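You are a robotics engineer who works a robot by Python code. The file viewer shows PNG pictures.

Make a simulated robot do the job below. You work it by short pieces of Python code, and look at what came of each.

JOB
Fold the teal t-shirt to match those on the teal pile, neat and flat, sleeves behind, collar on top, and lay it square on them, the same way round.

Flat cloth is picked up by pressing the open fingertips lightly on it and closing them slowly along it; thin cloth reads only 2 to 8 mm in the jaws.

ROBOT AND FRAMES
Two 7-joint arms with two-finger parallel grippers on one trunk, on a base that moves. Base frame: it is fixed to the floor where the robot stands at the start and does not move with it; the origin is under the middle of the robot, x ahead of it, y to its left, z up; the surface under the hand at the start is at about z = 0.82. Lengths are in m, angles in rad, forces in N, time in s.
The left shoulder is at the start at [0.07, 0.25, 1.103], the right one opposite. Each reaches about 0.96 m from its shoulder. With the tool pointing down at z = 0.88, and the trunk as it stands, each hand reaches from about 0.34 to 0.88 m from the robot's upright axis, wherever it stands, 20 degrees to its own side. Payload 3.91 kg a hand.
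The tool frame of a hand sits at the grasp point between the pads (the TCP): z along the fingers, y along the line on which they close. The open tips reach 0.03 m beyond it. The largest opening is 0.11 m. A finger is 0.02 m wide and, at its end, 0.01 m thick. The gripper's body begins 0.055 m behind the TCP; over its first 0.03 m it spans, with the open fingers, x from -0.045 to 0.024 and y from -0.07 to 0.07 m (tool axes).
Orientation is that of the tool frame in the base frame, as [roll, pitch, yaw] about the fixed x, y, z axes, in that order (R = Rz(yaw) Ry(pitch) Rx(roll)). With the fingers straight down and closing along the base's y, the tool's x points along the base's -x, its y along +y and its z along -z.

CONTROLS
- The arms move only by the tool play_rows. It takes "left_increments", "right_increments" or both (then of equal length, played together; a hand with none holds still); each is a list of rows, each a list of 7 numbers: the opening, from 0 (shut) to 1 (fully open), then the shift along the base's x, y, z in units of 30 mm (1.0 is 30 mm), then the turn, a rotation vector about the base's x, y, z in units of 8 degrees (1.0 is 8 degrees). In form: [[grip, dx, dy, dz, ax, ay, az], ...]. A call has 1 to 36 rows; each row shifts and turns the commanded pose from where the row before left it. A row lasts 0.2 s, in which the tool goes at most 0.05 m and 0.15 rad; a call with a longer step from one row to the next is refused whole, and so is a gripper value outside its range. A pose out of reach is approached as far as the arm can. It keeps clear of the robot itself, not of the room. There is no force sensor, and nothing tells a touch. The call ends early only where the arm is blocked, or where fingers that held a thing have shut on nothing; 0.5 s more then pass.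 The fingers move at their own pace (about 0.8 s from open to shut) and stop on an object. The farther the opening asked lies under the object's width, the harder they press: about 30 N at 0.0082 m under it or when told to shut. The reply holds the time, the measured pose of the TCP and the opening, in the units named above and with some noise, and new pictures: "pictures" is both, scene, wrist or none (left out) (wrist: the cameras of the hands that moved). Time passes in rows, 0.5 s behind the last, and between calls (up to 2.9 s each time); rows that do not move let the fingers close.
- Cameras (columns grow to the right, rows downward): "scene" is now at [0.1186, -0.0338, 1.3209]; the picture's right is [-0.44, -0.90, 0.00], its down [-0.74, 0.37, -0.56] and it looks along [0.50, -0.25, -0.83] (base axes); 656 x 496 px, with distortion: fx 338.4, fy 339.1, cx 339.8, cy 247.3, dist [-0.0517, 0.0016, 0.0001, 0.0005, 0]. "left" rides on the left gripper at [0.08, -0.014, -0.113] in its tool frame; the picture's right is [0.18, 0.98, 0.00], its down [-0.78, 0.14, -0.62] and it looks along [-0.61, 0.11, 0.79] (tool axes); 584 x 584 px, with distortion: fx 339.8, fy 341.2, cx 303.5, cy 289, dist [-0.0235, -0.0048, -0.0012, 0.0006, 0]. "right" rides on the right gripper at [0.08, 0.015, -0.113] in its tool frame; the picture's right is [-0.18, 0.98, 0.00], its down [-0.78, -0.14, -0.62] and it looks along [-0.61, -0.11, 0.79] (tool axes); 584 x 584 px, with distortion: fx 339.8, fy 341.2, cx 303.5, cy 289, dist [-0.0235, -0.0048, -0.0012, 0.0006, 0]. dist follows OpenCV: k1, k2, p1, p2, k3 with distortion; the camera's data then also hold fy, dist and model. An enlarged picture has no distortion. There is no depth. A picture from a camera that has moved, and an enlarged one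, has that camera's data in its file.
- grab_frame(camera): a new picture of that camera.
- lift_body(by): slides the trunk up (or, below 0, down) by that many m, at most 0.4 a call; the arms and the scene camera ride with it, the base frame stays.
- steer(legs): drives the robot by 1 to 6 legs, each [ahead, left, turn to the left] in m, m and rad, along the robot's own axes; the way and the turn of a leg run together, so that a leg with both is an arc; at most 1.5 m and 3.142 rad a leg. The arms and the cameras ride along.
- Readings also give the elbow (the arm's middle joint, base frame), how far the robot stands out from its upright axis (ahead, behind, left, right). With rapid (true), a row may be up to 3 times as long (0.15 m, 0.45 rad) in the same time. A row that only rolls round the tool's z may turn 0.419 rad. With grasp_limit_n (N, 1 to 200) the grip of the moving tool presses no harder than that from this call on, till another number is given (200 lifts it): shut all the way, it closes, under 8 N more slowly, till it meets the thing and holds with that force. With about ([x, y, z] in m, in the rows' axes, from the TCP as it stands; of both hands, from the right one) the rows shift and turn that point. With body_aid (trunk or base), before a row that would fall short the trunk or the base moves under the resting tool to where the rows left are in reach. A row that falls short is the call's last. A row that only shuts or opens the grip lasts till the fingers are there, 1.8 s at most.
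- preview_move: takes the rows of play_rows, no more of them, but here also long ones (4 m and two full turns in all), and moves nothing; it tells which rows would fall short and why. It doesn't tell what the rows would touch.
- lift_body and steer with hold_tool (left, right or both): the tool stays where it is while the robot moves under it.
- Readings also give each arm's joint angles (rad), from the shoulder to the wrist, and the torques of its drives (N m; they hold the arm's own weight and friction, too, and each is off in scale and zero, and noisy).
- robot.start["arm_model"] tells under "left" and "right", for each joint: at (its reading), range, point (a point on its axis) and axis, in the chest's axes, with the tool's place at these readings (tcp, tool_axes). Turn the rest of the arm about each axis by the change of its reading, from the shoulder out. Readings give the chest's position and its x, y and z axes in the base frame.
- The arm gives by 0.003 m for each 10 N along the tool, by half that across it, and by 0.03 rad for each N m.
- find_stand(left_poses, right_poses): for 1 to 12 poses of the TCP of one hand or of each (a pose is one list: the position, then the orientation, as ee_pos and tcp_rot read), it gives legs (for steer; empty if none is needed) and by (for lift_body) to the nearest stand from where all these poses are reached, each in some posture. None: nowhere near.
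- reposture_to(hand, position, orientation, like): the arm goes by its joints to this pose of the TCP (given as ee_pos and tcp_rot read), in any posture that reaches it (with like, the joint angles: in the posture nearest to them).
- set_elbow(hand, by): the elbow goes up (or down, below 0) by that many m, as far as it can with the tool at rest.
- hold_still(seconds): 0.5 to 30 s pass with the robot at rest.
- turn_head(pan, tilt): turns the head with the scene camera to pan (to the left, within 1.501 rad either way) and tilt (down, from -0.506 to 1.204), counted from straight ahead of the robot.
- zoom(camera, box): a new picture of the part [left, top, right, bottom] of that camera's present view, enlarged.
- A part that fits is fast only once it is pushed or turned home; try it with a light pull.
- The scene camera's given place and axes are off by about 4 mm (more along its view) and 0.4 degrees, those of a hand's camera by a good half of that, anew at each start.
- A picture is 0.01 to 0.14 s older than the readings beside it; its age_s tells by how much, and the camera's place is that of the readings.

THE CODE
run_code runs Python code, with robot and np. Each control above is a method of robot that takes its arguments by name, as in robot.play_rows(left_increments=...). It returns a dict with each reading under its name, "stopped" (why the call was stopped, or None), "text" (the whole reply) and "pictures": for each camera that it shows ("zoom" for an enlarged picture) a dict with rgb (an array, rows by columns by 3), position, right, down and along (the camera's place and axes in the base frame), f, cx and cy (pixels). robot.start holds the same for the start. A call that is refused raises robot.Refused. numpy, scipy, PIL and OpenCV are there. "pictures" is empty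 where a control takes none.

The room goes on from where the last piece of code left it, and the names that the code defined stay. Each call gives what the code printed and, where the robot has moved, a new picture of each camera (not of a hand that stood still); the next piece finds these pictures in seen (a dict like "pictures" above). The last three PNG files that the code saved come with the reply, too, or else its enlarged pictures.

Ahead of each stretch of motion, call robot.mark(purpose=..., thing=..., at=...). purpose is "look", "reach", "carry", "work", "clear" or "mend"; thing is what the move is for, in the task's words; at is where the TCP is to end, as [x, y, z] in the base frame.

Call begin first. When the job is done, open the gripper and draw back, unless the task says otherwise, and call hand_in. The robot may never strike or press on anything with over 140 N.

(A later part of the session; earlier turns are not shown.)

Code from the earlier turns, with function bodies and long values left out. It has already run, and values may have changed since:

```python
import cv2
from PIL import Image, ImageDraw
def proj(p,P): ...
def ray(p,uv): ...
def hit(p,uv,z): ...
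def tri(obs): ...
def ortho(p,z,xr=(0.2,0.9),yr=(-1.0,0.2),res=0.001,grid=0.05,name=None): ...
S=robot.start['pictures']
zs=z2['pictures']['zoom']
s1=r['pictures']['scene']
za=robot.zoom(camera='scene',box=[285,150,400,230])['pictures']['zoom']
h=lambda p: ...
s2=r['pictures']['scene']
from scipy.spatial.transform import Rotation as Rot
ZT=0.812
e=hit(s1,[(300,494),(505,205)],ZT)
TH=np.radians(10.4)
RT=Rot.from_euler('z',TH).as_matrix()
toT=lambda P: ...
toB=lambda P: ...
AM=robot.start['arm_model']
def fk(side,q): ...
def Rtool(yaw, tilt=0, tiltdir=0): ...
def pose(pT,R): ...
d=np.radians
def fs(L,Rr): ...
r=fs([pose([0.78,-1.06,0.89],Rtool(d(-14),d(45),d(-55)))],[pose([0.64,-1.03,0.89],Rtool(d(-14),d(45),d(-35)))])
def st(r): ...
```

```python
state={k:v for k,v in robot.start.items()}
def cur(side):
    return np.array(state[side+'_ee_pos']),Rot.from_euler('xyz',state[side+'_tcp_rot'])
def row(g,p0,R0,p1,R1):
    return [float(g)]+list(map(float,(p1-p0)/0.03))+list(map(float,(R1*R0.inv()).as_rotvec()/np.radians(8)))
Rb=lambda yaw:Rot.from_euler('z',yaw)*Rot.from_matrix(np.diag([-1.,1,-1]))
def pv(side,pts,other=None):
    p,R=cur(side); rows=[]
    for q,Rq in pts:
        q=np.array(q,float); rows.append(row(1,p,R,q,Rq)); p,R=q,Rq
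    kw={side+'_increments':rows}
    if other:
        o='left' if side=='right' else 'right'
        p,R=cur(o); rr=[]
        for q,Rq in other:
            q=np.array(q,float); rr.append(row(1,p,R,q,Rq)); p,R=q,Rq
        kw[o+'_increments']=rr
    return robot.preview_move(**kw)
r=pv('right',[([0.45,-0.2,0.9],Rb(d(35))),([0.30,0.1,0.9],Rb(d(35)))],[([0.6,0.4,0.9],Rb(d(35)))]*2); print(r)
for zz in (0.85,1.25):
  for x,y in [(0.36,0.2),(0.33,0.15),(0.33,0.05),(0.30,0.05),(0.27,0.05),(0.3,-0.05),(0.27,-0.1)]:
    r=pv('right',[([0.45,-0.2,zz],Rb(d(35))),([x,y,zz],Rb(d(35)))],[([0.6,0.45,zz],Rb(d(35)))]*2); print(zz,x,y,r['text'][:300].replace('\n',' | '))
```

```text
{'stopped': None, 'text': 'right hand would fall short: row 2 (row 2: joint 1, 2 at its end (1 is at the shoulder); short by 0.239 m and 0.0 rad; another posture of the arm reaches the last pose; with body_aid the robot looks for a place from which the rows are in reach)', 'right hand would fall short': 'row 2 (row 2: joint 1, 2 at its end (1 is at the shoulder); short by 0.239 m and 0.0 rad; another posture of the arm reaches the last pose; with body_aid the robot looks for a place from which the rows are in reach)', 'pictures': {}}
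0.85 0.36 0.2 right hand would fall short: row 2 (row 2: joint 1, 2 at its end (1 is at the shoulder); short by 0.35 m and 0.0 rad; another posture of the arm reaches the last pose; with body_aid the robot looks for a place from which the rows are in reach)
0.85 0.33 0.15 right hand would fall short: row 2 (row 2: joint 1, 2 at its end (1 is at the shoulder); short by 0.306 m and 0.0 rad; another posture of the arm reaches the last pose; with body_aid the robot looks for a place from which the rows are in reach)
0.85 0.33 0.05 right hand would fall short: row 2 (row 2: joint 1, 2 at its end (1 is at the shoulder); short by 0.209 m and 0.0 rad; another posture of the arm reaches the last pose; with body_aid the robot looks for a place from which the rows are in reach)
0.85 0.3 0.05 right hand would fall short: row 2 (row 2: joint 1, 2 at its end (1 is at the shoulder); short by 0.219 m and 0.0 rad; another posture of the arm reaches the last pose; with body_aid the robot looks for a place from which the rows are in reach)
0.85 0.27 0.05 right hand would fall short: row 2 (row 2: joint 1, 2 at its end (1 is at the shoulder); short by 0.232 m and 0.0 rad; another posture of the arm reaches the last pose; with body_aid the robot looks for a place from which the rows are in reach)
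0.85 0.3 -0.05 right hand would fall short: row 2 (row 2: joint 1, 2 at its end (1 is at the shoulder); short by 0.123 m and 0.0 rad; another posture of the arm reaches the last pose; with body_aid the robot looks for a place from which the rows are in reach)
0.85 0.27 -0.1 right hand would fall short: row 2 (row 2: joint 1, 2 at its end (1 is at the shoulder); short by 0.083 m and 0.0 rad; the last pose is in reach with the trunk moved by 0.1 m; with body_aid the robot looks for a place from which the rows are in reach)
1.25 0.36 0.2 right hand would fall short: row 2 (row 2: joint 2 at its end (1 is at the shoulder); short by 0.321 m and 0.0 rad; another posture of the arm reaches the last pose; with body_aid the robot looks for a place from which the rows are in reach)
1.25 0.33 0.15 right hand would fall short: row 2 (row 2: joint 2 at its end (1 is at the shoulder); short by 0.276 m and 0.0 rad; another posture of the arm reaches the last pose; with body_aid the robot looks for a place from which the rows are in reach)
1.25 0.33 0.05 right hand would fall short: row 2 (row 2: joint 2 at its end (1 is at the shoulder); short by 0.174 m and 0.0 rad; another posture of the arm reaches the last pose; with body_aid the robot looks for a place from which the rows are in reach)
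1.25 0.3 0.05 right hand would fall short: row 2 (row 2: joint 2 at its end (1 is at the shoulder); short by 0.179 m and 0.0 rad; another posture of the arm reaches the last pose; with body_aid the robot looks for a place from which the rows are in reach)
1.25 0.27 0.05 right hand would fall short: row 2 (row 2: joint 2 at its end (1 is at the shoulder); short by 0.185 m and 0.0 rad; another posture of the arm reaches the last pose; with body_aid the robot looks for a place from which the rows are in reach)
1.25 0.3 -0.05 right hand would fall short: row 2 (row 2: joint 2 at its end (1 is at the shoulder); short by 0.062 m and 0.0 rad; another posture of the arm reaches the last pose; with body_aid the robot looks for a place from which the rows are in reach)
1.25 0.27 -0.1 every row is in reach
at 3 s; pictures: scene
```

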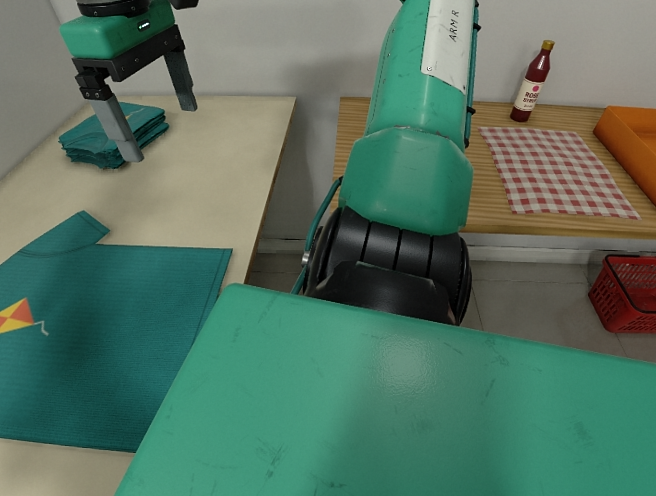

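```python
for zz in (0.85,1.25):
  for x,y in [(0.42,0.2),(0.36,0.2),(0.36,0.12),(0.33,0.15),(0.33,0.05),(0.30,0.05),(0.27,0.05),(0.3,-0.05),(0.27,-0.1)]:
    r=pv('left',[([0.45,0.1,zz],Rb(d(-35))),([x,-y,zz],Rb(d(-35)))],[([0.55,-0.5,zz],Rb(d(-35)))]*2); print(zz,x,y,r['text'][:200].replace('\n',' | '))
for zz in (0.85,1.25):
  for x,y in [(0.75,0.25),(0.80,0.25),(0.82,0.25),(0.84,0.25),(0.80,0.05),(0.78,-0.05)]:
    r=pv('left',[([0.6,0.1,zz],Rb(d(20))),([x,y,zz],Rb(d(20)))]); print(zz,x,y,r['text'][:200].replace('\n',' | '))
```

```text
0.85 0.42 0.2 every row is in reach
0.85 0.36 0.2 every row is in reach
0.85 0.36 0.12 every row is in reach
0.85 0.33 0.15 every row is in reach
0.85 0.33 0.05 every row is in reach
0.85 0.3 0.05 every row is in reach
0.85 0.27 0.05 every row is in reach
0.85 0.3 -0.05 every row is in reach
0.85 0.27 -0.1 left hand would fall short: row 2 (row 2: joint 4 at its end (1 is at the shoulder); short by 0.028 m and 0.0 rad; the last pose is in reach with the trunk moved by 0.1 m; with body_aid the robot look
1.25 0.42 0.2 every row is in reach
1.25 0.36 0.2 every row is in reach
1.25 0.36 0.12 every row is in reach
1.25 0.33 0.15 every row is in reach
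1.25 0.33 0.05 every row is in reach
1.25 0.3 0.05 every row is in reach
1.25 0.27 0.05 every row is in reach
1.25 0.3 -0.05 every row is in reach
1.25 0.27 -0.1 every row is in reach
0.85 0.75 0.25 every row is in reach
0.85 0.8 0.25 every row is in reach
0.85 0.82 0.25 every row is in reach
0.85 0.84 0.25 every row is in reach
0.85 0.8 0.05 every row is in reach
0.85 0.78 -0.05 every row is in reach
1.25 0.75 0.25 every row is in reach
1.25 0.8 0.25 left hand would fall short: row 2 (row 2: joint 6 at its end (1 is at the shoulder); short by 0.045 m and 0.0 rad; the last pose is in reach with the trunk moved by 0.1 m; with body_aid the robot look
1.25 0.82 0.25 left hand would fall short: row 2 (row 2: joint 4, 6 at its end (1 is at the shoulder); short by 0.068 m and 0.0 rad; the last pose is in reach with the trunk moved by 0.15 m; with body_aid the robot 
1.25 0.84 0.25 left hand would fall short: row 2 (row 2: joint 6 at its end (1 is at the shoulder); short by 0.091 m and 0.0 rad; the last pose is in reach with the trunk moved by 0.3 m; with body_aid the robot look
1.25 0.8 0.05 left hand would fall short: row 2 (row 2: joint 6 at its end (1 is at the shoulder); short by 0.062 m and 0.0 rad; the last pose is in reach with the trunk moved by 0.2 m; with body_aid the robot look
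1.25 0.78 -0.05 left hand would fall short: row 2 (row 2: joint 6 at its end (1 is at the shoulder); short by 0.079 m and 0.0 rad; the last pose is in reach with the trunk moved by 0.3 m; with body_aid the robot look
at 3 s; pictures: scene
```

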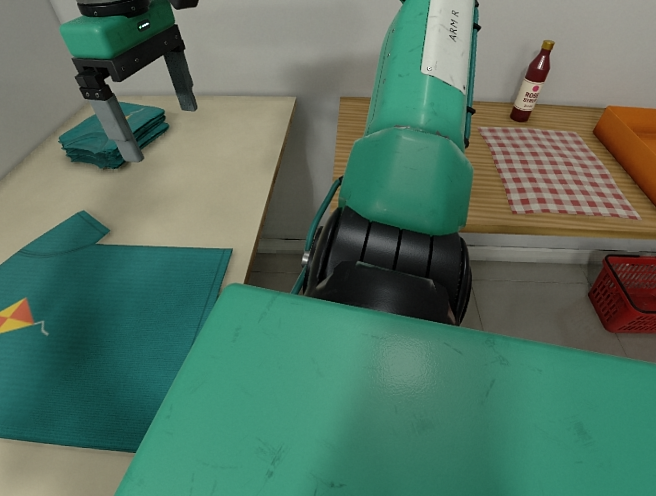

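```python
print('chest corner',tri([(S['scene'],(556,254)),(s1,(450,402)),(s2,(231,284))]))
def orthoT(p,z,xr,yr,res=0.001,grid=0.05,name=None,marks=None):
    q=dict(p)
    for k in('position','right','down','along'): q[k]=toT(p[k])
    im=ortho(q,z,xr,yr,res,grid)
    for m in (marks or []):
        cv2.drawMarker(im,(int(round((yr[1]-m[1])/res)),int(round((xr[1]-m[0])/res))),(255,0,255),cv2.MARKER_CROSS,10,1)
    if name: Image.fromarray(im).save(name)
    return im
orthoT(zs,0.815,(0.24,0.84),(-0.66,-0.03),0.0006,name='a.png');
orthoT(S['left'],0.815,(0.24,0.84),(-0.66,-0.03),0.0006,name='b.png');
orthoT(S['right'],0.815,(0.24,0.84),(-0.66,-0.03),0.0006,name='c.png');
from scipy.optimize import least_squares
def ik(side,p,R,q0,wel=0.0,el=None):
    lo,hi=np.array(AM[side]['range']).T
    def f(q):
        pp,RR,pts,_=fk(side,q)
        r=[(pp-p)*10,Rot.from_matrix(RR@R.as_matrix().T).as_rotvec()*2,(q-q0)*0.003]
        if el is not None: r.append([(pts[3][2]-el)*wel])
        return np.concatenate(r)
    s=least_squares(f,np.clip(q0,lo+0.031,hi-0.031),bounds=(lo+0.03,hi-0.03))
    pp,RR,pts,_=fk(side,s.x)
    return s.x,np.linalg.norm(pp-p),np.linalg.norm(Rot.from_matrix(RR@R.as_matrix().T).as_rotvec()),pts
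rng=np.random.default_rng(0)
lo,hi=np.array(AM['right']['range']).T
for i in range(14):
    q,e1,e2,pts=ik('right',np.array([0.33,0.0,-0.18]),Rb(d(30)),rng.uniform(lo,hi),0.1,0.08)
    if e1<0.002: print(np.round(q,2),pts[3])
```

```text
chest corner (array([ 0.1488, -0.1653,  1.187 ]), [array([1.6, 1.6]), array([-2.1, -0.6]), array([ 0. , -0.7])])
[ 1.78  0.29 -1.71  2.27 -1.47  1.38 -1.71] [ 0.4475 -0.3446  0.0787]
[ 1.79  0.29 -1.73  2.27 -1.46  1.36 -1.71] [ 0.4466 -0.3439  0.084 ]
[ 1.77  0.29 -1.71  2.27  1.67 -1.39  1.43] [ 0.448  -0.345   0.0754]
[ 1.77  0.29 -1.71  2.27  1.67 -1.38  1.43] [ 0.4477 -0.3447  0.0773]
[ 1.77  0.29 -1.71  2.27  1.67 -1.39  1.43] [ 0.4479 -0.3449  0.0761]
at 3 s; pictures: a.png, b.png, c.png
```

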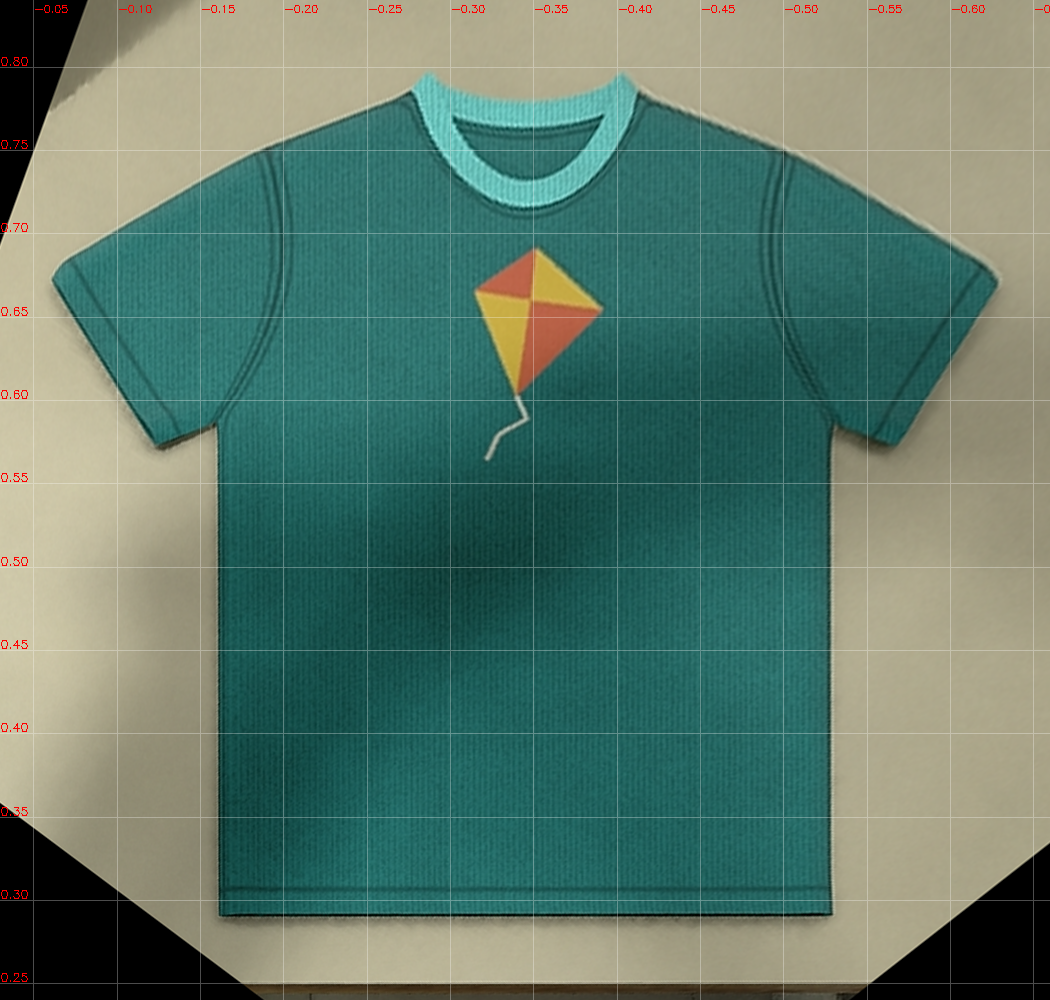

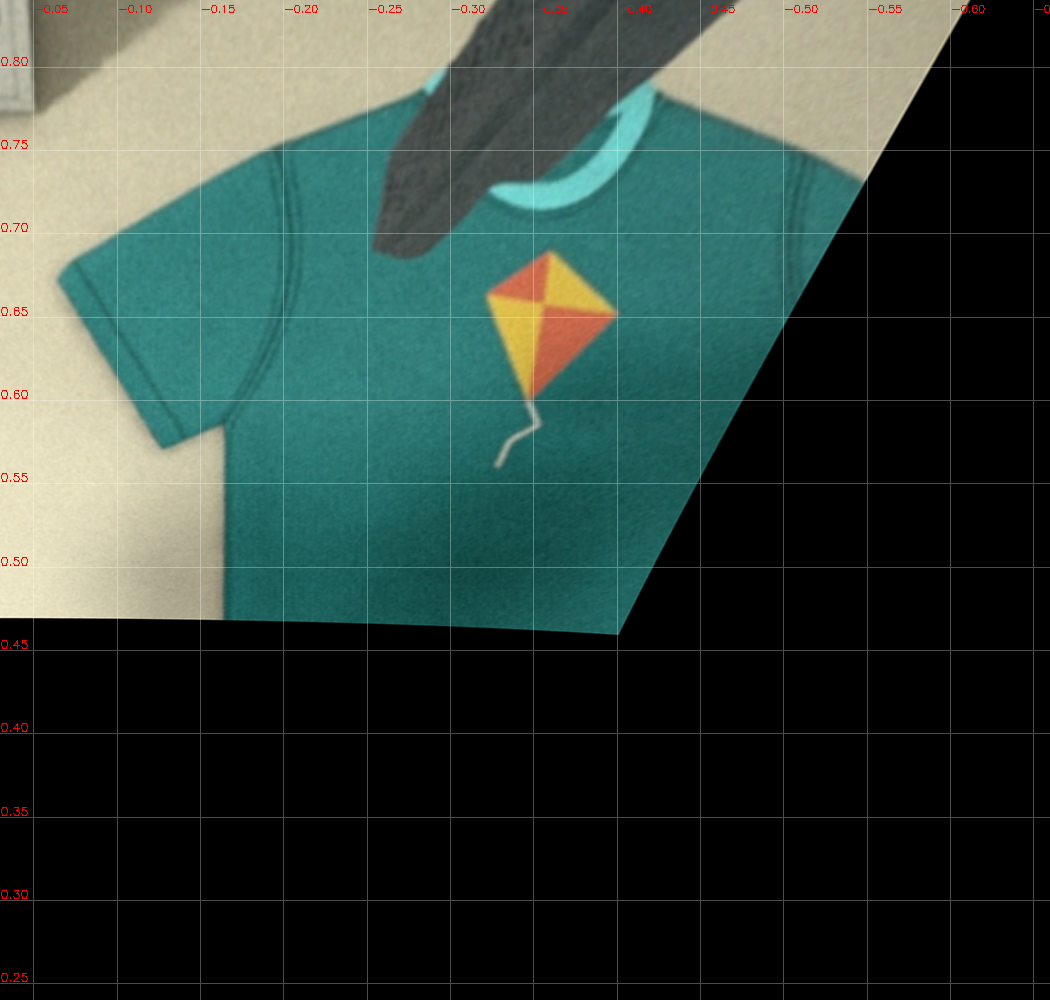

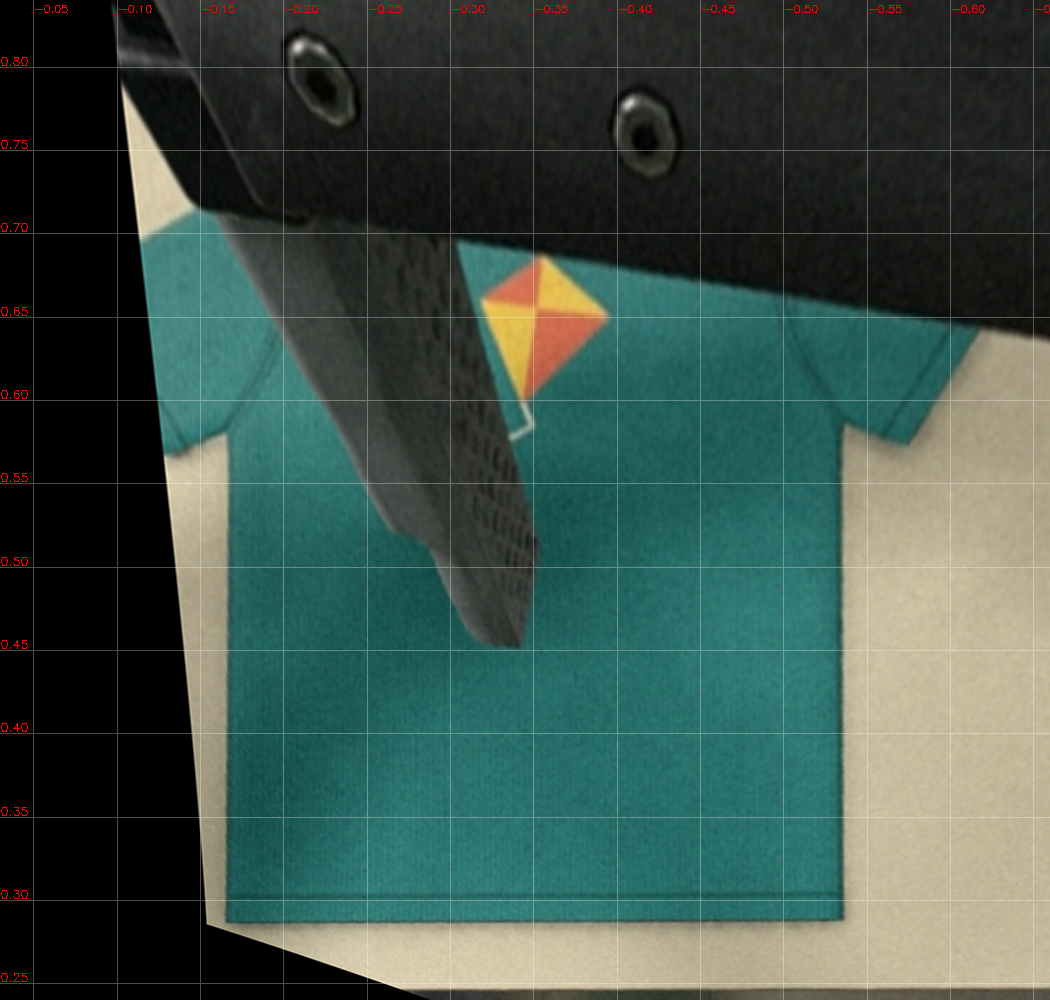

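```python
for s in (0.19,0.17,0.16,0.15,0.14,0.12,0.08):
    r=pv('right',[([0.62,-0.40,1.0],Rb(d(-45))),([0.42+s*0.707,-0.10-s*0.707,1.0],Rb(d(-45)))],[([0.45,0.0,1.0],Rb(d(-45))),([0.42,-0.10,1.0],Rb(d(-45)))]); print(s,r['text'][:260].replace('\n',' | '))
print()
for x,y in [(0.27,0.10),(0.28,0.13),(0.26,0.1),(0.25,0.05),(0.30,0.15),(0.30,0.1)]:
  for zz in (0.85,1.0,1.22):
    r=pv('left',[([0.45,0.1,zz],Rb(d(-25))),([x,-y,zz],Rb(d(-25)))],[([0.55,-0.5,zz],Rb(d(-25)))]*2); print(zz,x,y,r['text'][:160].replace('\n',' | '))
```

```text
0.19 every row is in reach
0.17 every row is in reach
0.16 every row is in reach
0.15 every row is in reach
0.14 every row is in reach
0.12 right hand would fall short: row 2 (row 2: the arm would meet the other arm; short by 0.02 m and 0.0 rad; another posture of the arm reaches the last pose; with body_aid the robot looks for a place from which the rows are in reach)
0.08 left hand would fall short: row 2 (row 2: the arm would meet the other arm; short by 0.02 m and 0.0 rad; another posture of the arm reaches the last pose; with body_aid the robot looks for a place from which the rows are in reach) | right hand would fall short: 

0.85 0.27 0.1 every row is in reach
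1.0 0.27 0.1 every row is in reach
1.22 0.27 0.1 every row is in reach
0.85 0.28 0.13 every row is in reach
1.0 0.28 0.13 every row is in reach
1.22 0.28 0.13 every row is in reach
0.85 0.26 0.1 every row is in reach
1.0 0.26 0.1 every row is in reach
1.22 0.26 0.1 every row is in reach
0.85 0.25 0.05 left hand would fall short: row 2 (row 2: the arm would meet the robot's body; short by 0.007 m and 0.0 rad; the last pose is in reach with the trunk moved by 0
1.0 0.25 0.05 left hand would fall short: row 2 (row 2: the arm would meet the robot's body; short by 0.007 m and 0.0 rad; the last pose is in reach with the trunk moved by -
1.22 0.25 0.05 left hand would fall short: row 2 (row 2: the arm would meet the robot's body; short by 0.011 m and 0.0 rad; the last pose is in reach with the trunk moved by 0
0.85 0.3 0.15 every row is in reach
1.0 0.3 0.15 every row is in reach
1.22 0.3 0.15 every row is in reach
0.85 0.3 0.1 every row is in reach
1.0 0.3 0.1 every row is in reach
1.22 0.3 0.1 every row is in reach
at 3 s; pictures: scene
```

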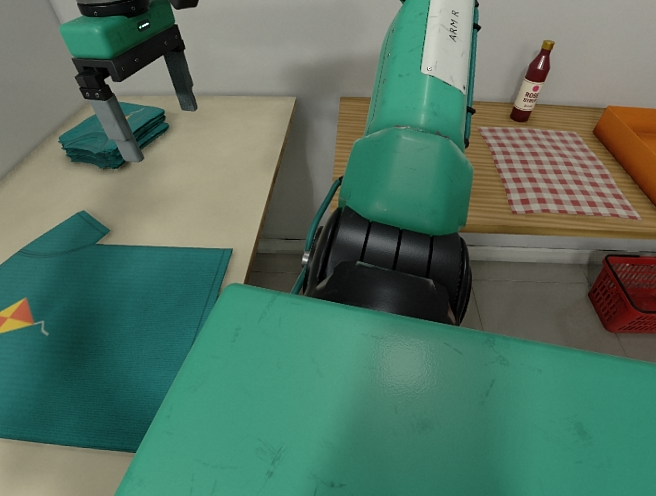

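```python
def upd(r):
    for k,v in r.items():
        if k not in('pictures',): state[k]=v
    return r
def basepose():
    x,y,hh=state['robot x, y, heading']; return toT([x,y,0])[:2],np.degrees(hh-TH)
def leg_to(XT,YT,hT):
    x,y,hh=state['robot x, y, heading']; tb=toB([XT,YT,0])[:2]-[x,y]
    dh=d(hT)+TH-hh
    # constant body twist (arc)
    loc=np.array([[np.cos(hh),np.sin(hh)],[-np.sin(hh),np.cos(hh)]])@tb
    if abs(dh)>1e-3:
        A=np.array([[np.sin(dh),-(1-np.cos(dh))],[1-np.cos(dh),np.sin(dh)]])/dh
        loc=np.linalg.solve(A,loc)
    return [float(loc[0]),float(loc[1]),float(dh)]
def show():
    for s in('left','right'):
        p,R=cur(s); M=RT.T@R.as_matrix()
        print(s,'T',toT(p),'yaw %.1f'%np.degrees(np.arctan2(-M[1,0],-M[0,0])),'z',np.round(M[:,2],3),'w',state[s+'_grip_width'],'q',state[s+'_joint angles'],'elb',np.round(toT(state[s+'_elbow']),2))
    print('base',basepose(),'chest z',state['chest position'][2],'t',state['t'],'stopped',state['stopped'])
robot.mark(purpose='reach',thing='teal t-shirt',at=list(toB([0.305,-0.247,0.90])))
upd(robot.turn_head(pan=0.1,tilt=0.98))
lg=leg_to(0.0,-0.20,-25); print(lg)
r=upd(robot.steer(legs=[lg])); show()
s3=r['pictures']['scene']
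orthoT(s3,0.815,(0.24,0.84),(-0.66,-0.03),0.0006,name='a.png');
```

```text
[0.05805612221802471, -0.19194867888155587, -0.25581807079117214]
left T [ 0.5276 -0.4267  1.1482] yaw -25.3 z [ 0.004  0.002 -1.   ] w 0.11 q [2.065, 0.3, -1.646, 1.459, -1.117, 1.695, -1.979] elb [ 0.52 -0.06  1.29]
right T [ 0.1632 -0.717   1.1487] yaw -24.8 z [-0.011  0.001 -1.   ] w 0.11 q [0.098, 1.997, 0.384, 2.135, -0.948, 1.723, -2.47] elb [-0.2  -0.78  1.28]
base (array([-0.0041, -0.2008]), np.float64(-25.010423775835996)) chest z 1.1028 t 6.9 stopped None
at 7 s; pictures: scene, right, left, a.png
```

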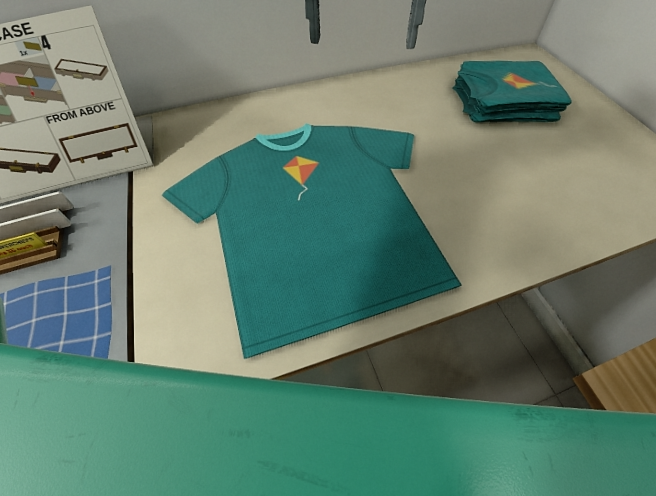

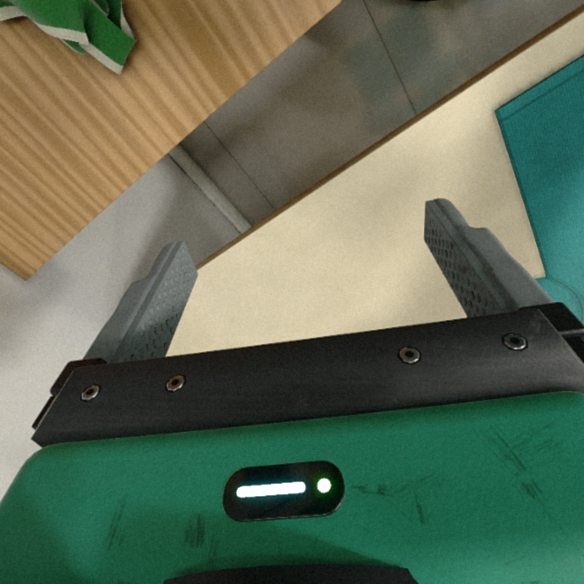

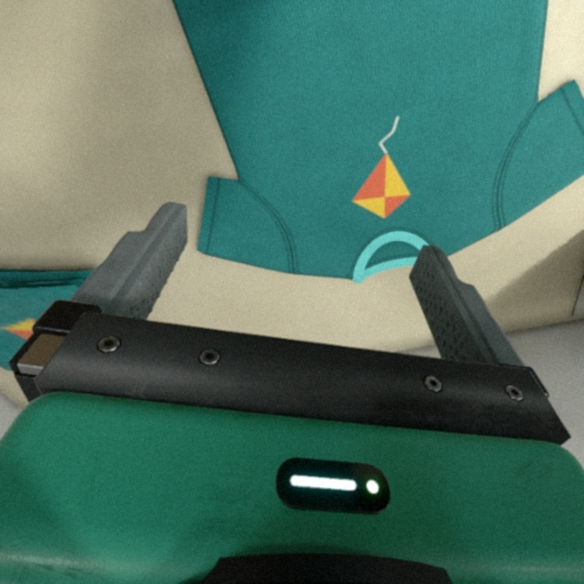

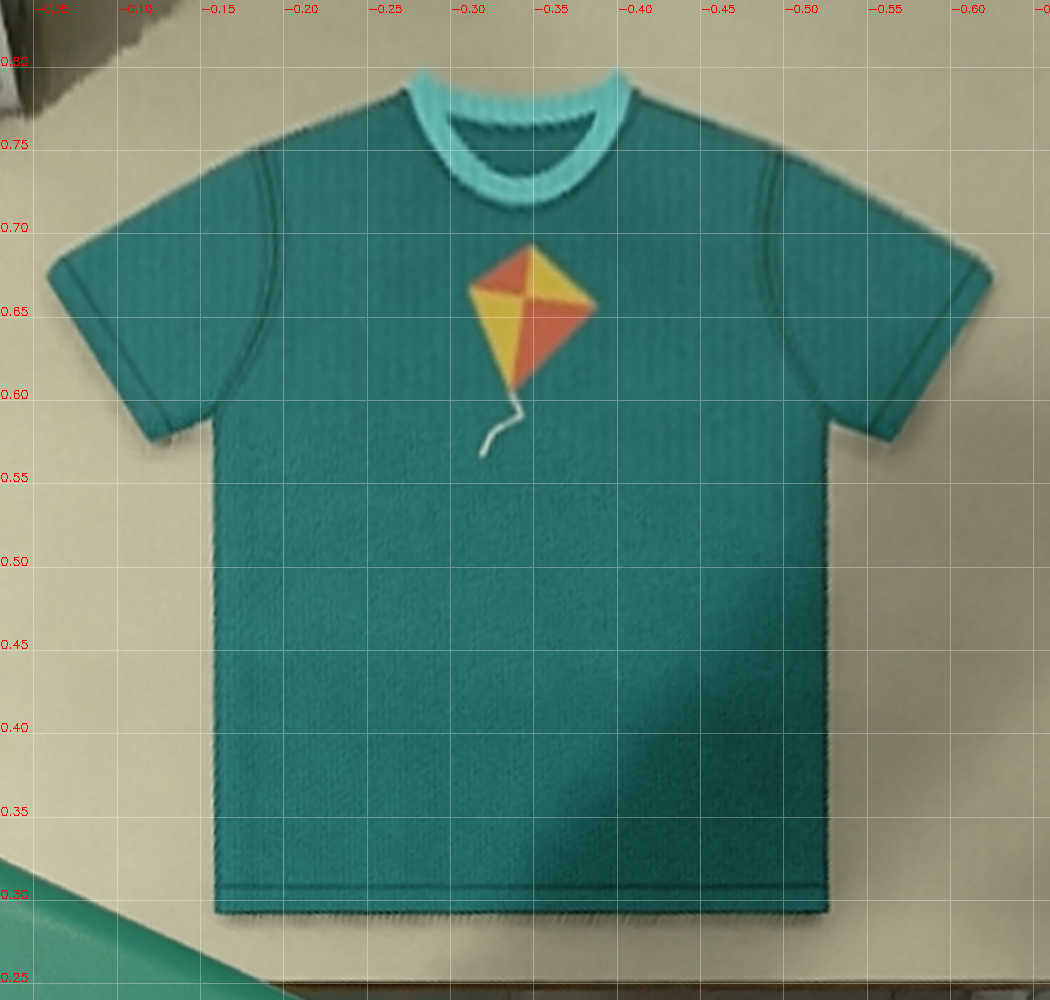

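```python
zc=robot.zoom(camera='scene',box=[445,45,585,135])['pictures']['zoom']
Image.fromarray(zc['rgb']).resize((1312,int(zc['rgb'].shape[0]*2)),Image.LANCZOS).save('a.png')
orthoT(zc,0.86,(0.55,0.95),(-1.15,-0.72),0.0005,name='b.png');
```

```text
at 7 s; pictures: a.png, b.png
```

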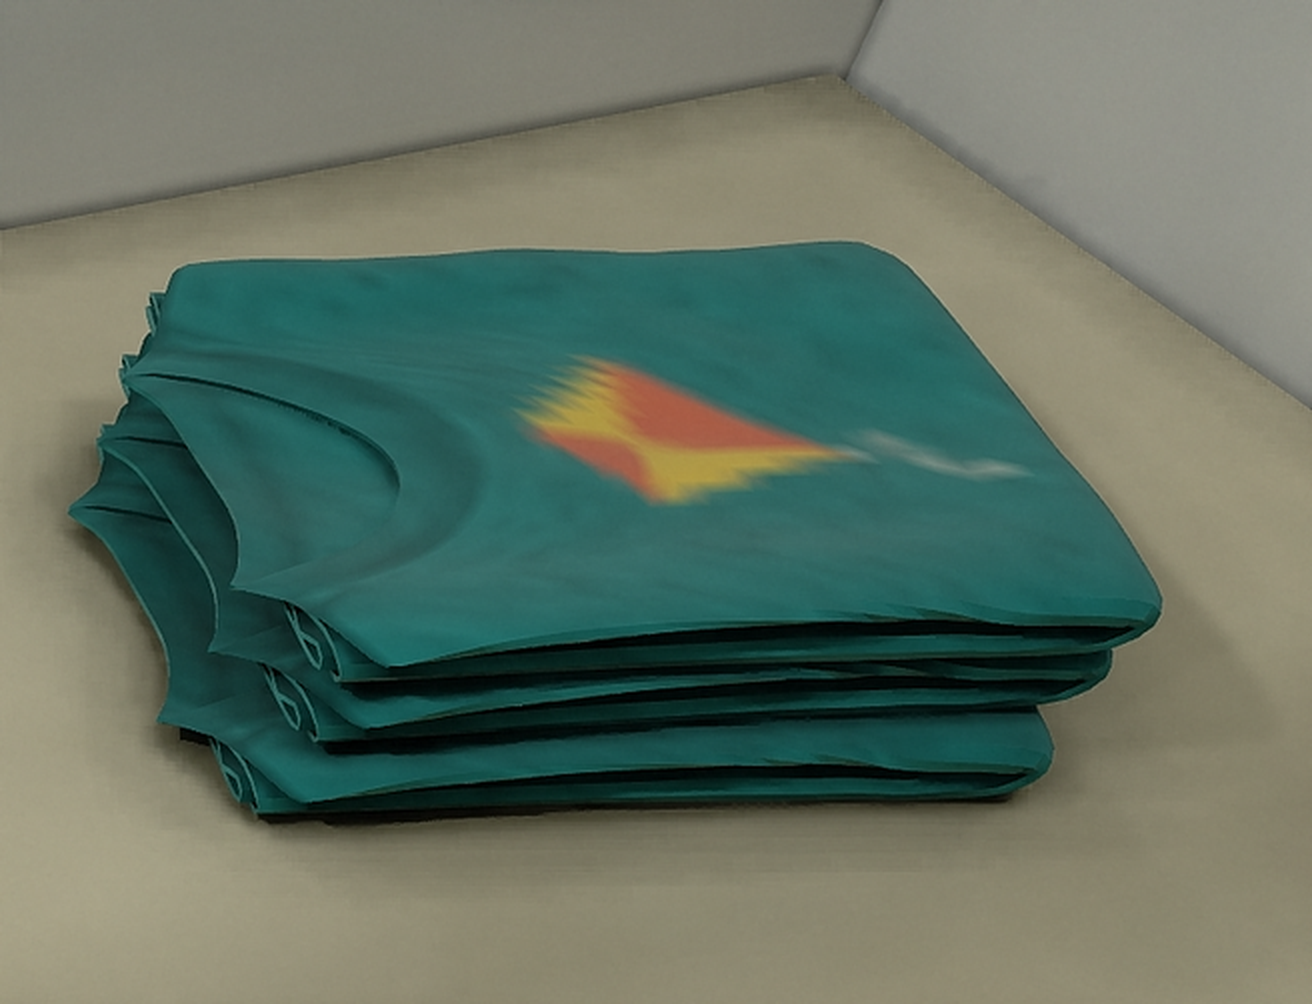

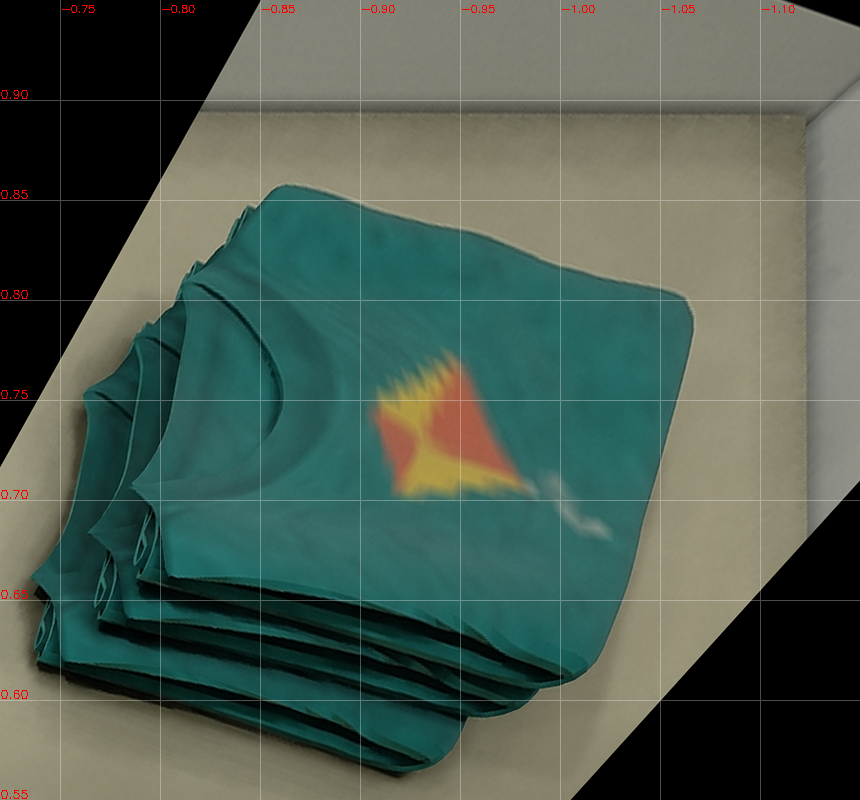

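```python
from scipy.interpolate import PchipInterpolator
# hand state vector in table axes: X,Y,Z,yaw(deg),leanX(deg),leanY(deg),opening(m); lean: fingers point toward +X / +Y
def Rof(v):
    lean=np.radians([v[5],-v[4],0.])
    return Rot.from_matrix(RT)*Rot.from_rotvec(lean)*Rot.from_euler('z',np.radians(v[3]))*Rot.from_matrix(np.diag([-1.,1,-1]))
def meas(side,yawref=0):
    p,R=cur(side); M=RT.T@R.as_matrix(); zt=M[:,2]
    a=np.arccos(np.clip(-zt[2],-1,1)); n=np.linalg.norm(zt[:2])+1e-12
    lx,ly=np.degrees(a*zt[:2]/n)
    M0=Rot.from_rotvec(np.radians([ly,-lx,0.])).inv().as_matrix()@M
    yw=np.degrees(np.arctan2(-M0[1,0],-M0[0,0])); yw+=360*round((yawref-yw)/360)
    return np.array([*toT(p),yw,lx,ly,state[side+'_grip_width']])
cmd={s:meas(s) for s in('left','right')}
def sync(*sides):
    for s in sides or ('left','right'):
        g=cmd[s][6]; cmd[s]=meas(s,cmd[s][3]); cmd[s][6]=g
def torows(side,V):
    rows=[];v0=cmd[side]
    for v in V:
        rows.append(row(np.clip(v[6]/0.11,0,1),toB(v0[:3]),Rof(v0),toB(v[:3]),Rof(v))); v0=v
    return rows
def path(W,step=0.035,rot=7.5,n=None,ease=True):
    # W: {side:[waypoints]}, all of one length; smooth curve through them
    W={s:np.array([cmd[s]]+[np.array(w,float) for w in ws]) for s,ws in W.items()}
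    def cost(A):
        dd=np.diff(A,axis=0); return np.maximum(np.linalg.norm(dd[:,:3],axis=1)/step,np.linalg.norm(dd[:,3:6],axis=1)/rot)
    c=np.maximum(np.max([cost(A) for A in W.values()],0),1e-3); t=np.r_[0,np.cumsum(c)]
    tt=np.linspace(0,t[-1],600); F={s:PchipInterpolator(t,A)(tt) for s,A in W.items()}
    c=np.max([cost(A) for A in F.values()],0)+1e-9; u=np.r_[0,np.cumsum(c)]
    N=n or int(np.ceil(u[-1]+(1.0 if ease and u[-1]>2 else 0))); N=max(N,1)
    w=np.ones(N)
    if ease and N>3: w[0]=w[-1]=0.5
    uu=np.cumsum(w)/w.sum()*u[-1]
    return {s:np.stack([np.interp(uu,u,A[:,k]) for k in range(7)],1) for s,A in F.items()}
def prev(P):
    sv={s:cmd[s].copy() for s in cmd}
    N=len(next(iter(P.values())))
    idx=np.unique(np.r_[np.linspace(0,N-1,min(N,36)).round().astype(int)])
    return robot.preview_move(**{s+'_increments':torows(s,V[idx]) for s,V in P.items()})['text']
def play(P,pictures='none',**kw):
    N=len(next(iter(P.values())))
    for i in range(0,N,36):
        r=upd(robot.play_rows(**{s+'_increments':torows(s,V[i:i+36]) for s,V in P.items()},pictures=pictures,**kw))
        for s,V in P.items(): cmd[s]=V[i:i+36][-1].copy()
        if r['stopped']:
            print('STOPPED',r['stopped']); sync(*P.keys()); break
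    return r
def err():
    for s in('left','right'):
        m=meas(s,cmd[s][3]); print(s,'at',np.round(m,4),'err mm',np.round((m-cmd[s])[:3]*1000,1),'tq',state[s+'_joint torques'])
YL=-0.247
P=path({'left':[[0.748,YL,0.89,180,0,0,0.045]]},rot=8.4)
print(len(P['left']),prev(P))
robot.mark(purpose='reach',thing='teal t-shirt, shoulder on the fold line',at=list(toB([0.748,YL,0.89])))
r=play(P); show()
```

```text
26 every row is in reach
left T [ 0.7479 -0.2452  0.8916] yaw 179.9 z [-0.002 -0.    -1.   ] w 0.0459 q [1.89, 0.597, -2.178, 1.346, -1.201, 1.232, 1.037] elb [0.55 0.05 1.2 ]
right T [ 0.1632 -0.7173  1.1484] yaw -24.8 z [-0.011  0.001 -1.   ] w 0.11 q [0.099, 1.993, 0.382, 2.136, -0.949, 1.724, -2.471] elb [-0.2  -0.79  1.27]
base (array([-0.0041, -0.2007]), np.float64(-25.010423775835996)) chest z 1.1032 t 13.1 stopped None
at 13 s; pictures: scene, left
```

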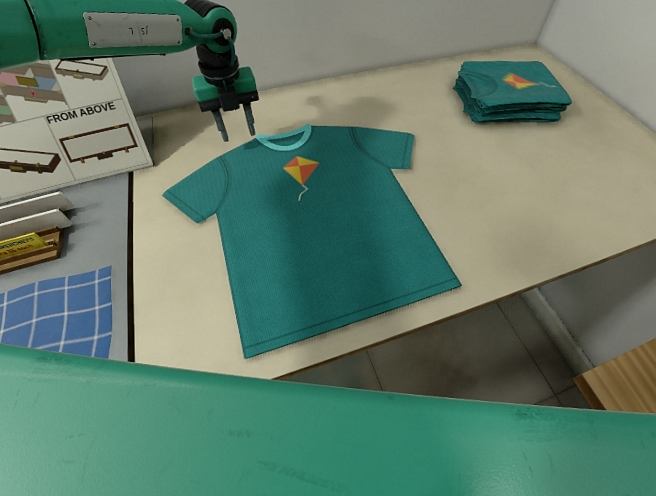

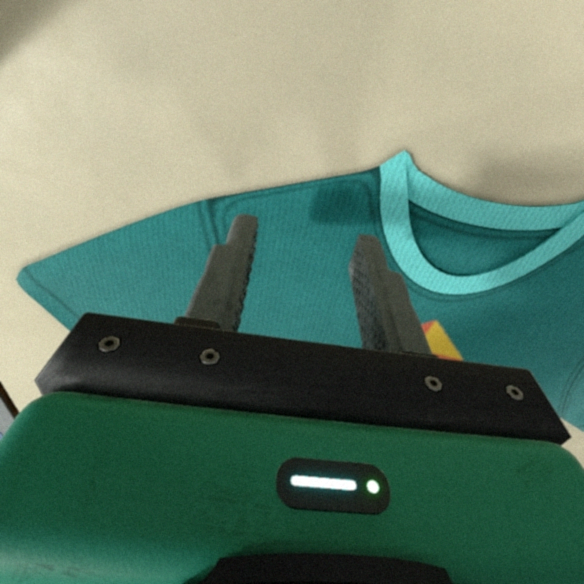

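```python
l1=seen['left']
def chest():
    return np.array(state['chest position']),np.array(state['chest axes']).T
def ikv(side,v,q0,el=None,ch=None):
    c,A=ch or chest()
    return ik(side,A.T@(toB(v[:3])-c),Rot.from_matrix(A.T)*Rof(v),np.array(q0,float),0.1,el)
v=np.array([0.305,YL,0.94,0,0,0,0.11])
q,e1,e2,pts=ikv('right',v,[1.78,0.29,-1.71,2.27,-1.47,1.38,-1.71],0.10); print(q,e1,e2,pts[3])
robot.mark(purpose='reach',thing='teal t-shirt, hem on the fold line',at=list(toB(v[:3])))
try:
    r=upd(robot.reposture_to(hand='right',position=list(map(float,toB(v[:3]))),orientation=list(map(float,Rof(v).as_euler('xyz'))),like=list(map(float,q))))
    cmd['right']=v.copy(); show(); err()
except robot.Refused as e: print(e)
```

```text
[ 1.8221  0.025  -1.6615  2.1329 -1.4     1.3673 -1.4979] 1.1277544802184622e-07 6.932519621628424e-07 [ 0.4545 -0.2385  0.0999]
left T [ 0.7486 -0.2441  0.8913] yaw 179.8 z [-0.003 -0.002 -1.   ] w 0.0459 q [1.892, 0.599, -2.178, 1.349, -1.201, 1.232, 1.038] elb [0.55 0.05 1.2 ]
right T [ 0.3047 -0.2471  0.9405] yaw -0.1 z [ 0.002 -0.002 -1.   ] w 0.11 q [1.81, 0.023, -1.642, 2.143, -1.408, 1.391, -1.48] elb [ 0.31 -0.61  1.2 ]
base (array([-0.0041, -0.2007]), np.float64(-25.010423775835996)) chest z 1.1026 t 18.9 stopped None
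left at [  0.7486  -0.2441   0.8913 179.7988  -0.1722  -0.0906   0.0459] err mm [0.6 2.9 1.3] tq [31.04, -4.52, 7.65, -2.6, -0.11, 0.17, 0.19]
right at [ 0.3047 -0.2471  0.9405 -0.1102  0.1144 -0.0915  0.11  ] err mm [-0.3 -0.1  0.5] tq [19.52, 0.95, 7.96, -1.98, -0.11, 0.07, 0.01]
at 19 s; pictures: scene, right
```

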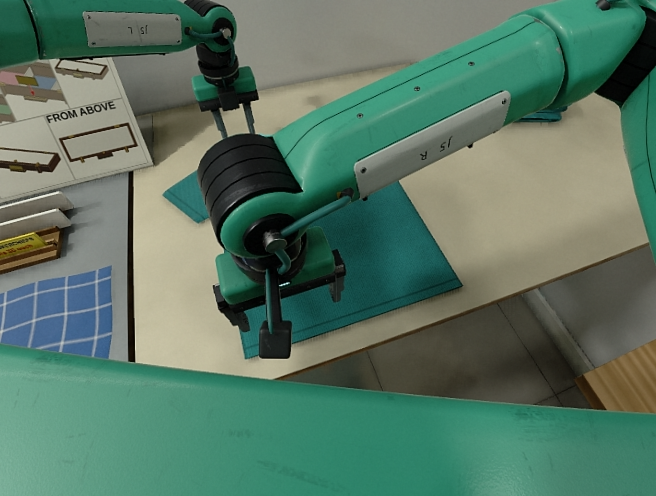

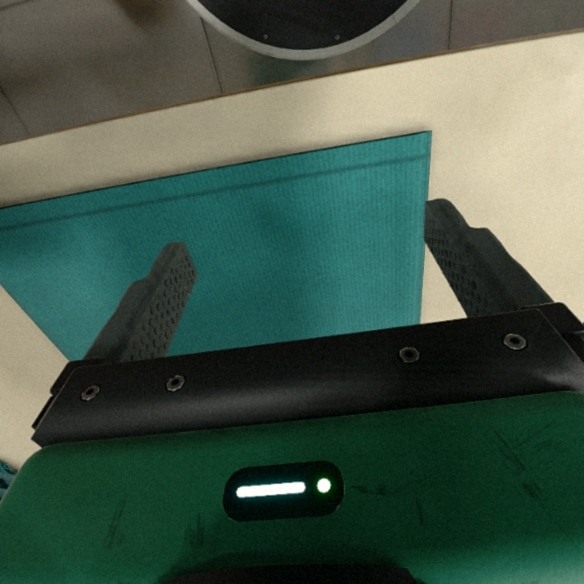

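```python
r1=seen['right']
X,e_=tri([(r1,(432,131)),(S['right'],(573,6)),(s3,(245,358))]);print(toT(X),e_)
X,e_=tri([(r1,(432,131)),(S['right'],(573,6))]);print(toT(X),e_)
X,e_=tri([(l1,(18,277)),(S['left'],(321,193))]);print(toT(X),e_)
X,e_=tri([(l1,(432,320)),(S['left'],(112,207)),(s3,(296,155))]);print(toT(X),e_)
X,e_=tri([(l1,(432,320)),(S['left'],(112,207))]);print(toT(X),e_)
orthoT(l1,0.815,(0.62,0.84),(-0.45,-0.04),0.0004,name='a.png',marks=[(0.748,YL)]);
orthoT(r1,0.815,(0.22,0.44),(-0.55,-0.14),0.0004,name='b.png',marks=[(0.305,YL)]);
```

```text
[ 0.2919 -0.161   0.8135] [array([-1.4, -4. ]), array([2. , 3.1]), array([0.6, 0.5])]
[ 0.2912 -0.1617  0.8144] [array([-2.2, -4.5]), array([1.7, 2.6])]
[ 0.6682 -0.0657  0.8268] [array([-3.7, -1.3]), array([-1.3, -1. ])]
[ 0.6828 -0.3485  0.8297] [array([-2.3, -1.3]), array([ 0.7, -1.7]), array([ 0.8, -1.6])]
[ 0.684  -0.3488  0.8322] [array([-0.1, -0.1]), array([-0.1, -0. ])]
at 19 s; pictures: a.png, b.png
```

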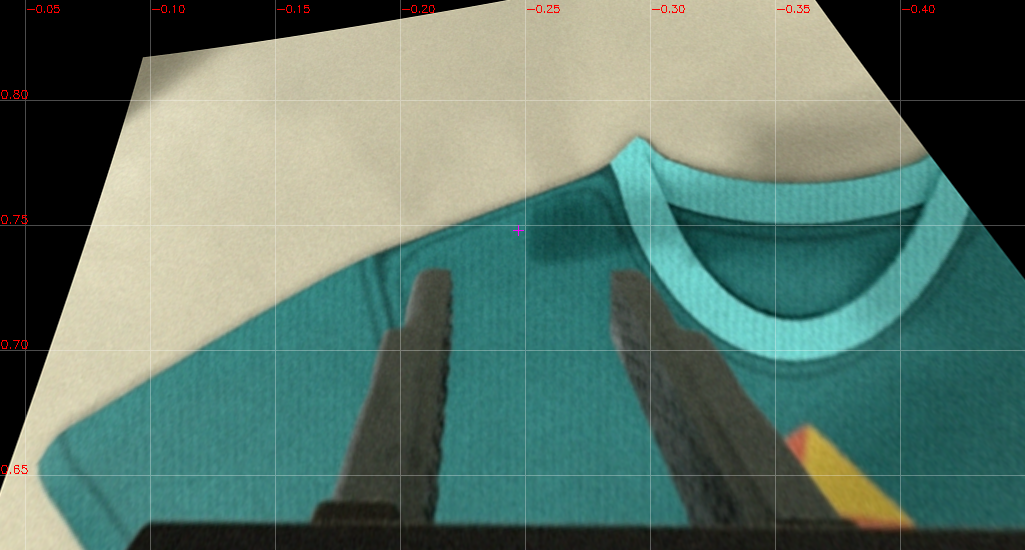

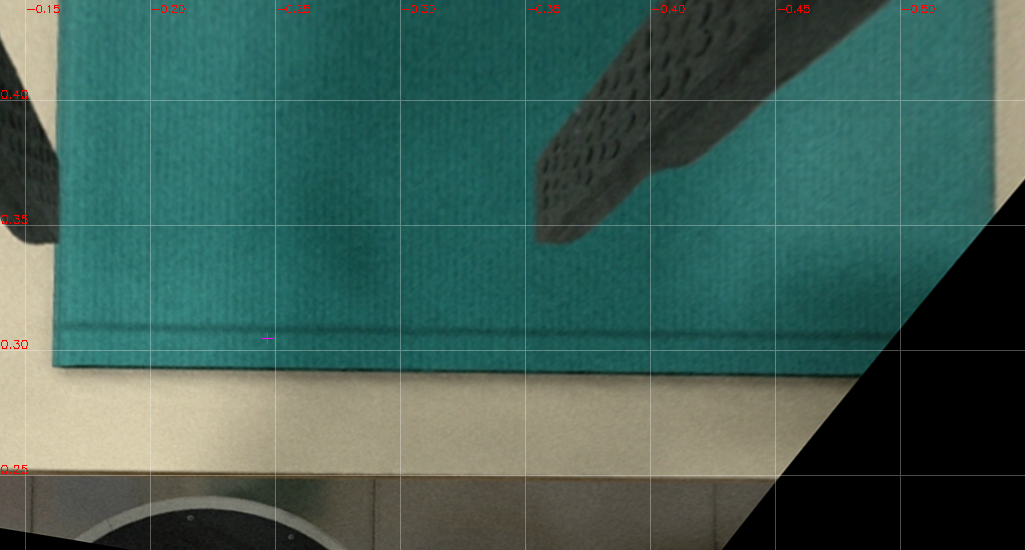

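```python
orthoT(l1,0.828,(0.62,0.84),(-0.45,-0.04),0.0004,name='a.png',marks=[(0.748,YL)]);
orthoT(r1,0.824,(0.22,0.44),(-0.55,-0.14),0.0004,name='b.png',marks=[(0.305,YL)]);
for p,s in((l1,'left'),(r1,'right')):
    P0,R=cur(s); w=state[s+'_grip_width']
    print(s,proj(p,np.array([P0+R.apply([x,y,0.03]) for y in(-w/2,w/2) for x in (0.006,-0.006)])))
```

```text
left [[253.7092 218.0273]
 [251.4255 240.403 ]
 [349.513  233.8443]
 [343.2366 254.8902]]
right [[192.1353 245.1183]
 [200.9112 265.3022]
 [422.4728 207.9471]
 [421.6311 231.3103]]
at 19 s; pictures: a.png, b.png
```

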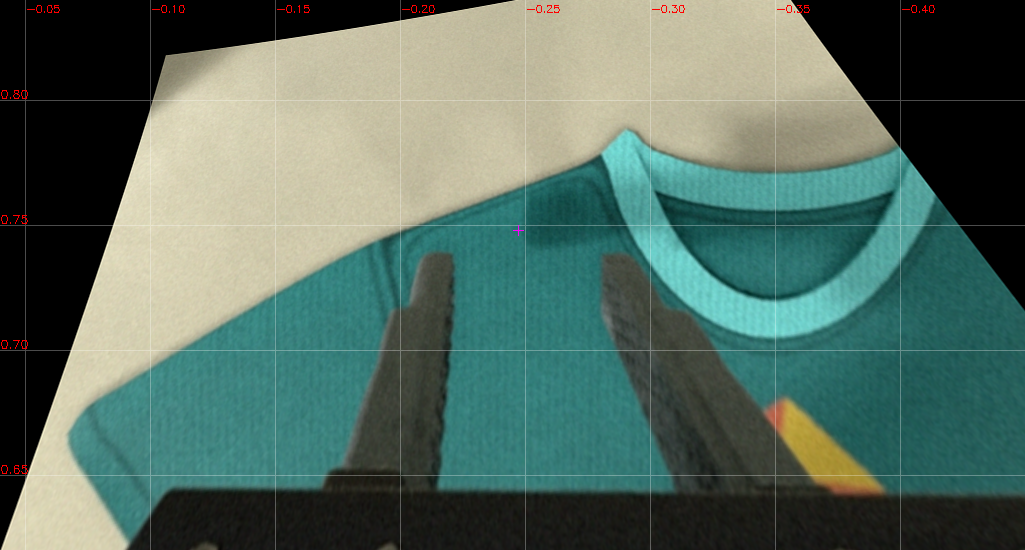

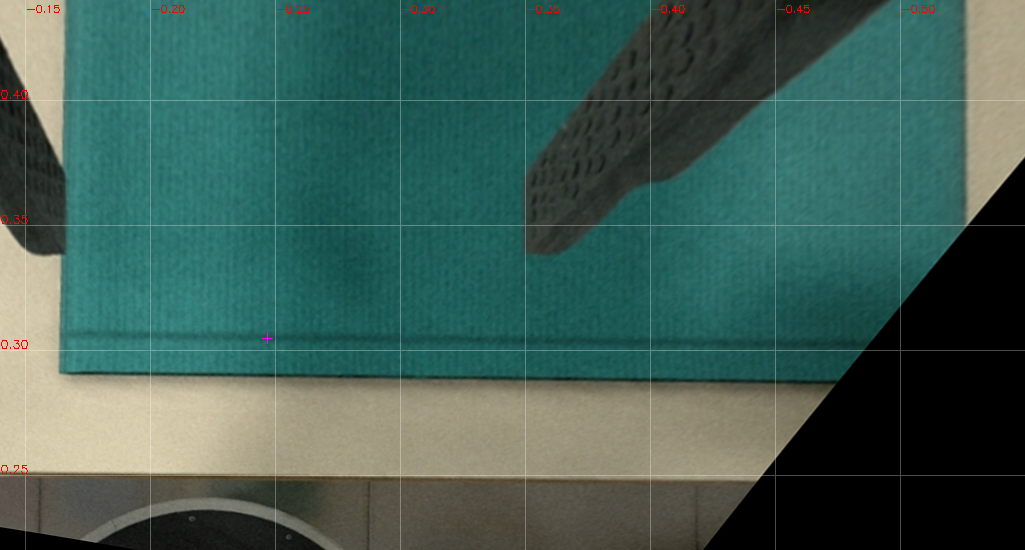

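```python
robot.mark(purpose='reach',thing='teal t-shirt, fold line at shoulder and hem',at=list(toB([0.304,-0.2455,0.85])))
P=path({'left':[[0.742,-0.251,0.861,180,0,0,0.045]],'right':[[0.304,-0.2455,0.861,0,0,0,0.045]]},step=0.022)
r=play(P); err()
def stepz(dz,sides=('left','right'),pictures='none'):
    P={}
    for s in sides:
        v=cmd[s].copy(); v[2]+=dz[s] if isinstance(dz,dict) else dz; P[s]=v[None]
    r=play(P,pictures=pictures); err(); return r
stepz(-0.005); stepz(-0.004);
```

```text
left at [  0.7427  -0.2494   0.8623 179.7987  -0.0576  -0.0911   0.0459] err mm [0.7 1.6 1.3] tq [30.51, -4.55, 7.83, -2.53, -0.04, 0.24, 0.13]
right at [ 0.3033 -0.2456  0.861  -0.1098 -0.1723 -0.2055  0.0453] err mm [-0.7 -0.1  0. ] tq [20.61, 0.95, 8.29, -0.2, -0.01, 0.11, -0.03]
left at [  0.7421  -0.2491   0.8573 179.7989  -0.2868  -0.0902   0.045 ] err mm [0.1 1.9 1.3] tq [30.59, -3.76, 7.84, -2.38, -0.01, 0.23, 0.15]
right at [ 0.3039 -0.2455  0.8563 -0.1098 -0.1723 -0.2055  0.0453] err mm [-0.1  0.   0.3] tq [20.4, 1.02, 8.25, -0.06, 0.0, 0.13, 0.0]
left at [  0.7424  -0.2492   0.8559 179.7992  -0.2872  -0.2048   0.045 ] err mm [0.4 1.8 3.9] tq [26.91, -4.79, 6.36, -1.85, -0.05, -0.11, 0.15]
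right at [ 0.3034 -0.2452  0.852  -0.1098 -0.1723 -0.2055  0.0453] err mm [-0.6  0.3  0. ] tq [20.18, 0.25, 8.07, -0.25, -0.1, 0.02, 0.01]
at 23 s; pictures: scene, right, left
```

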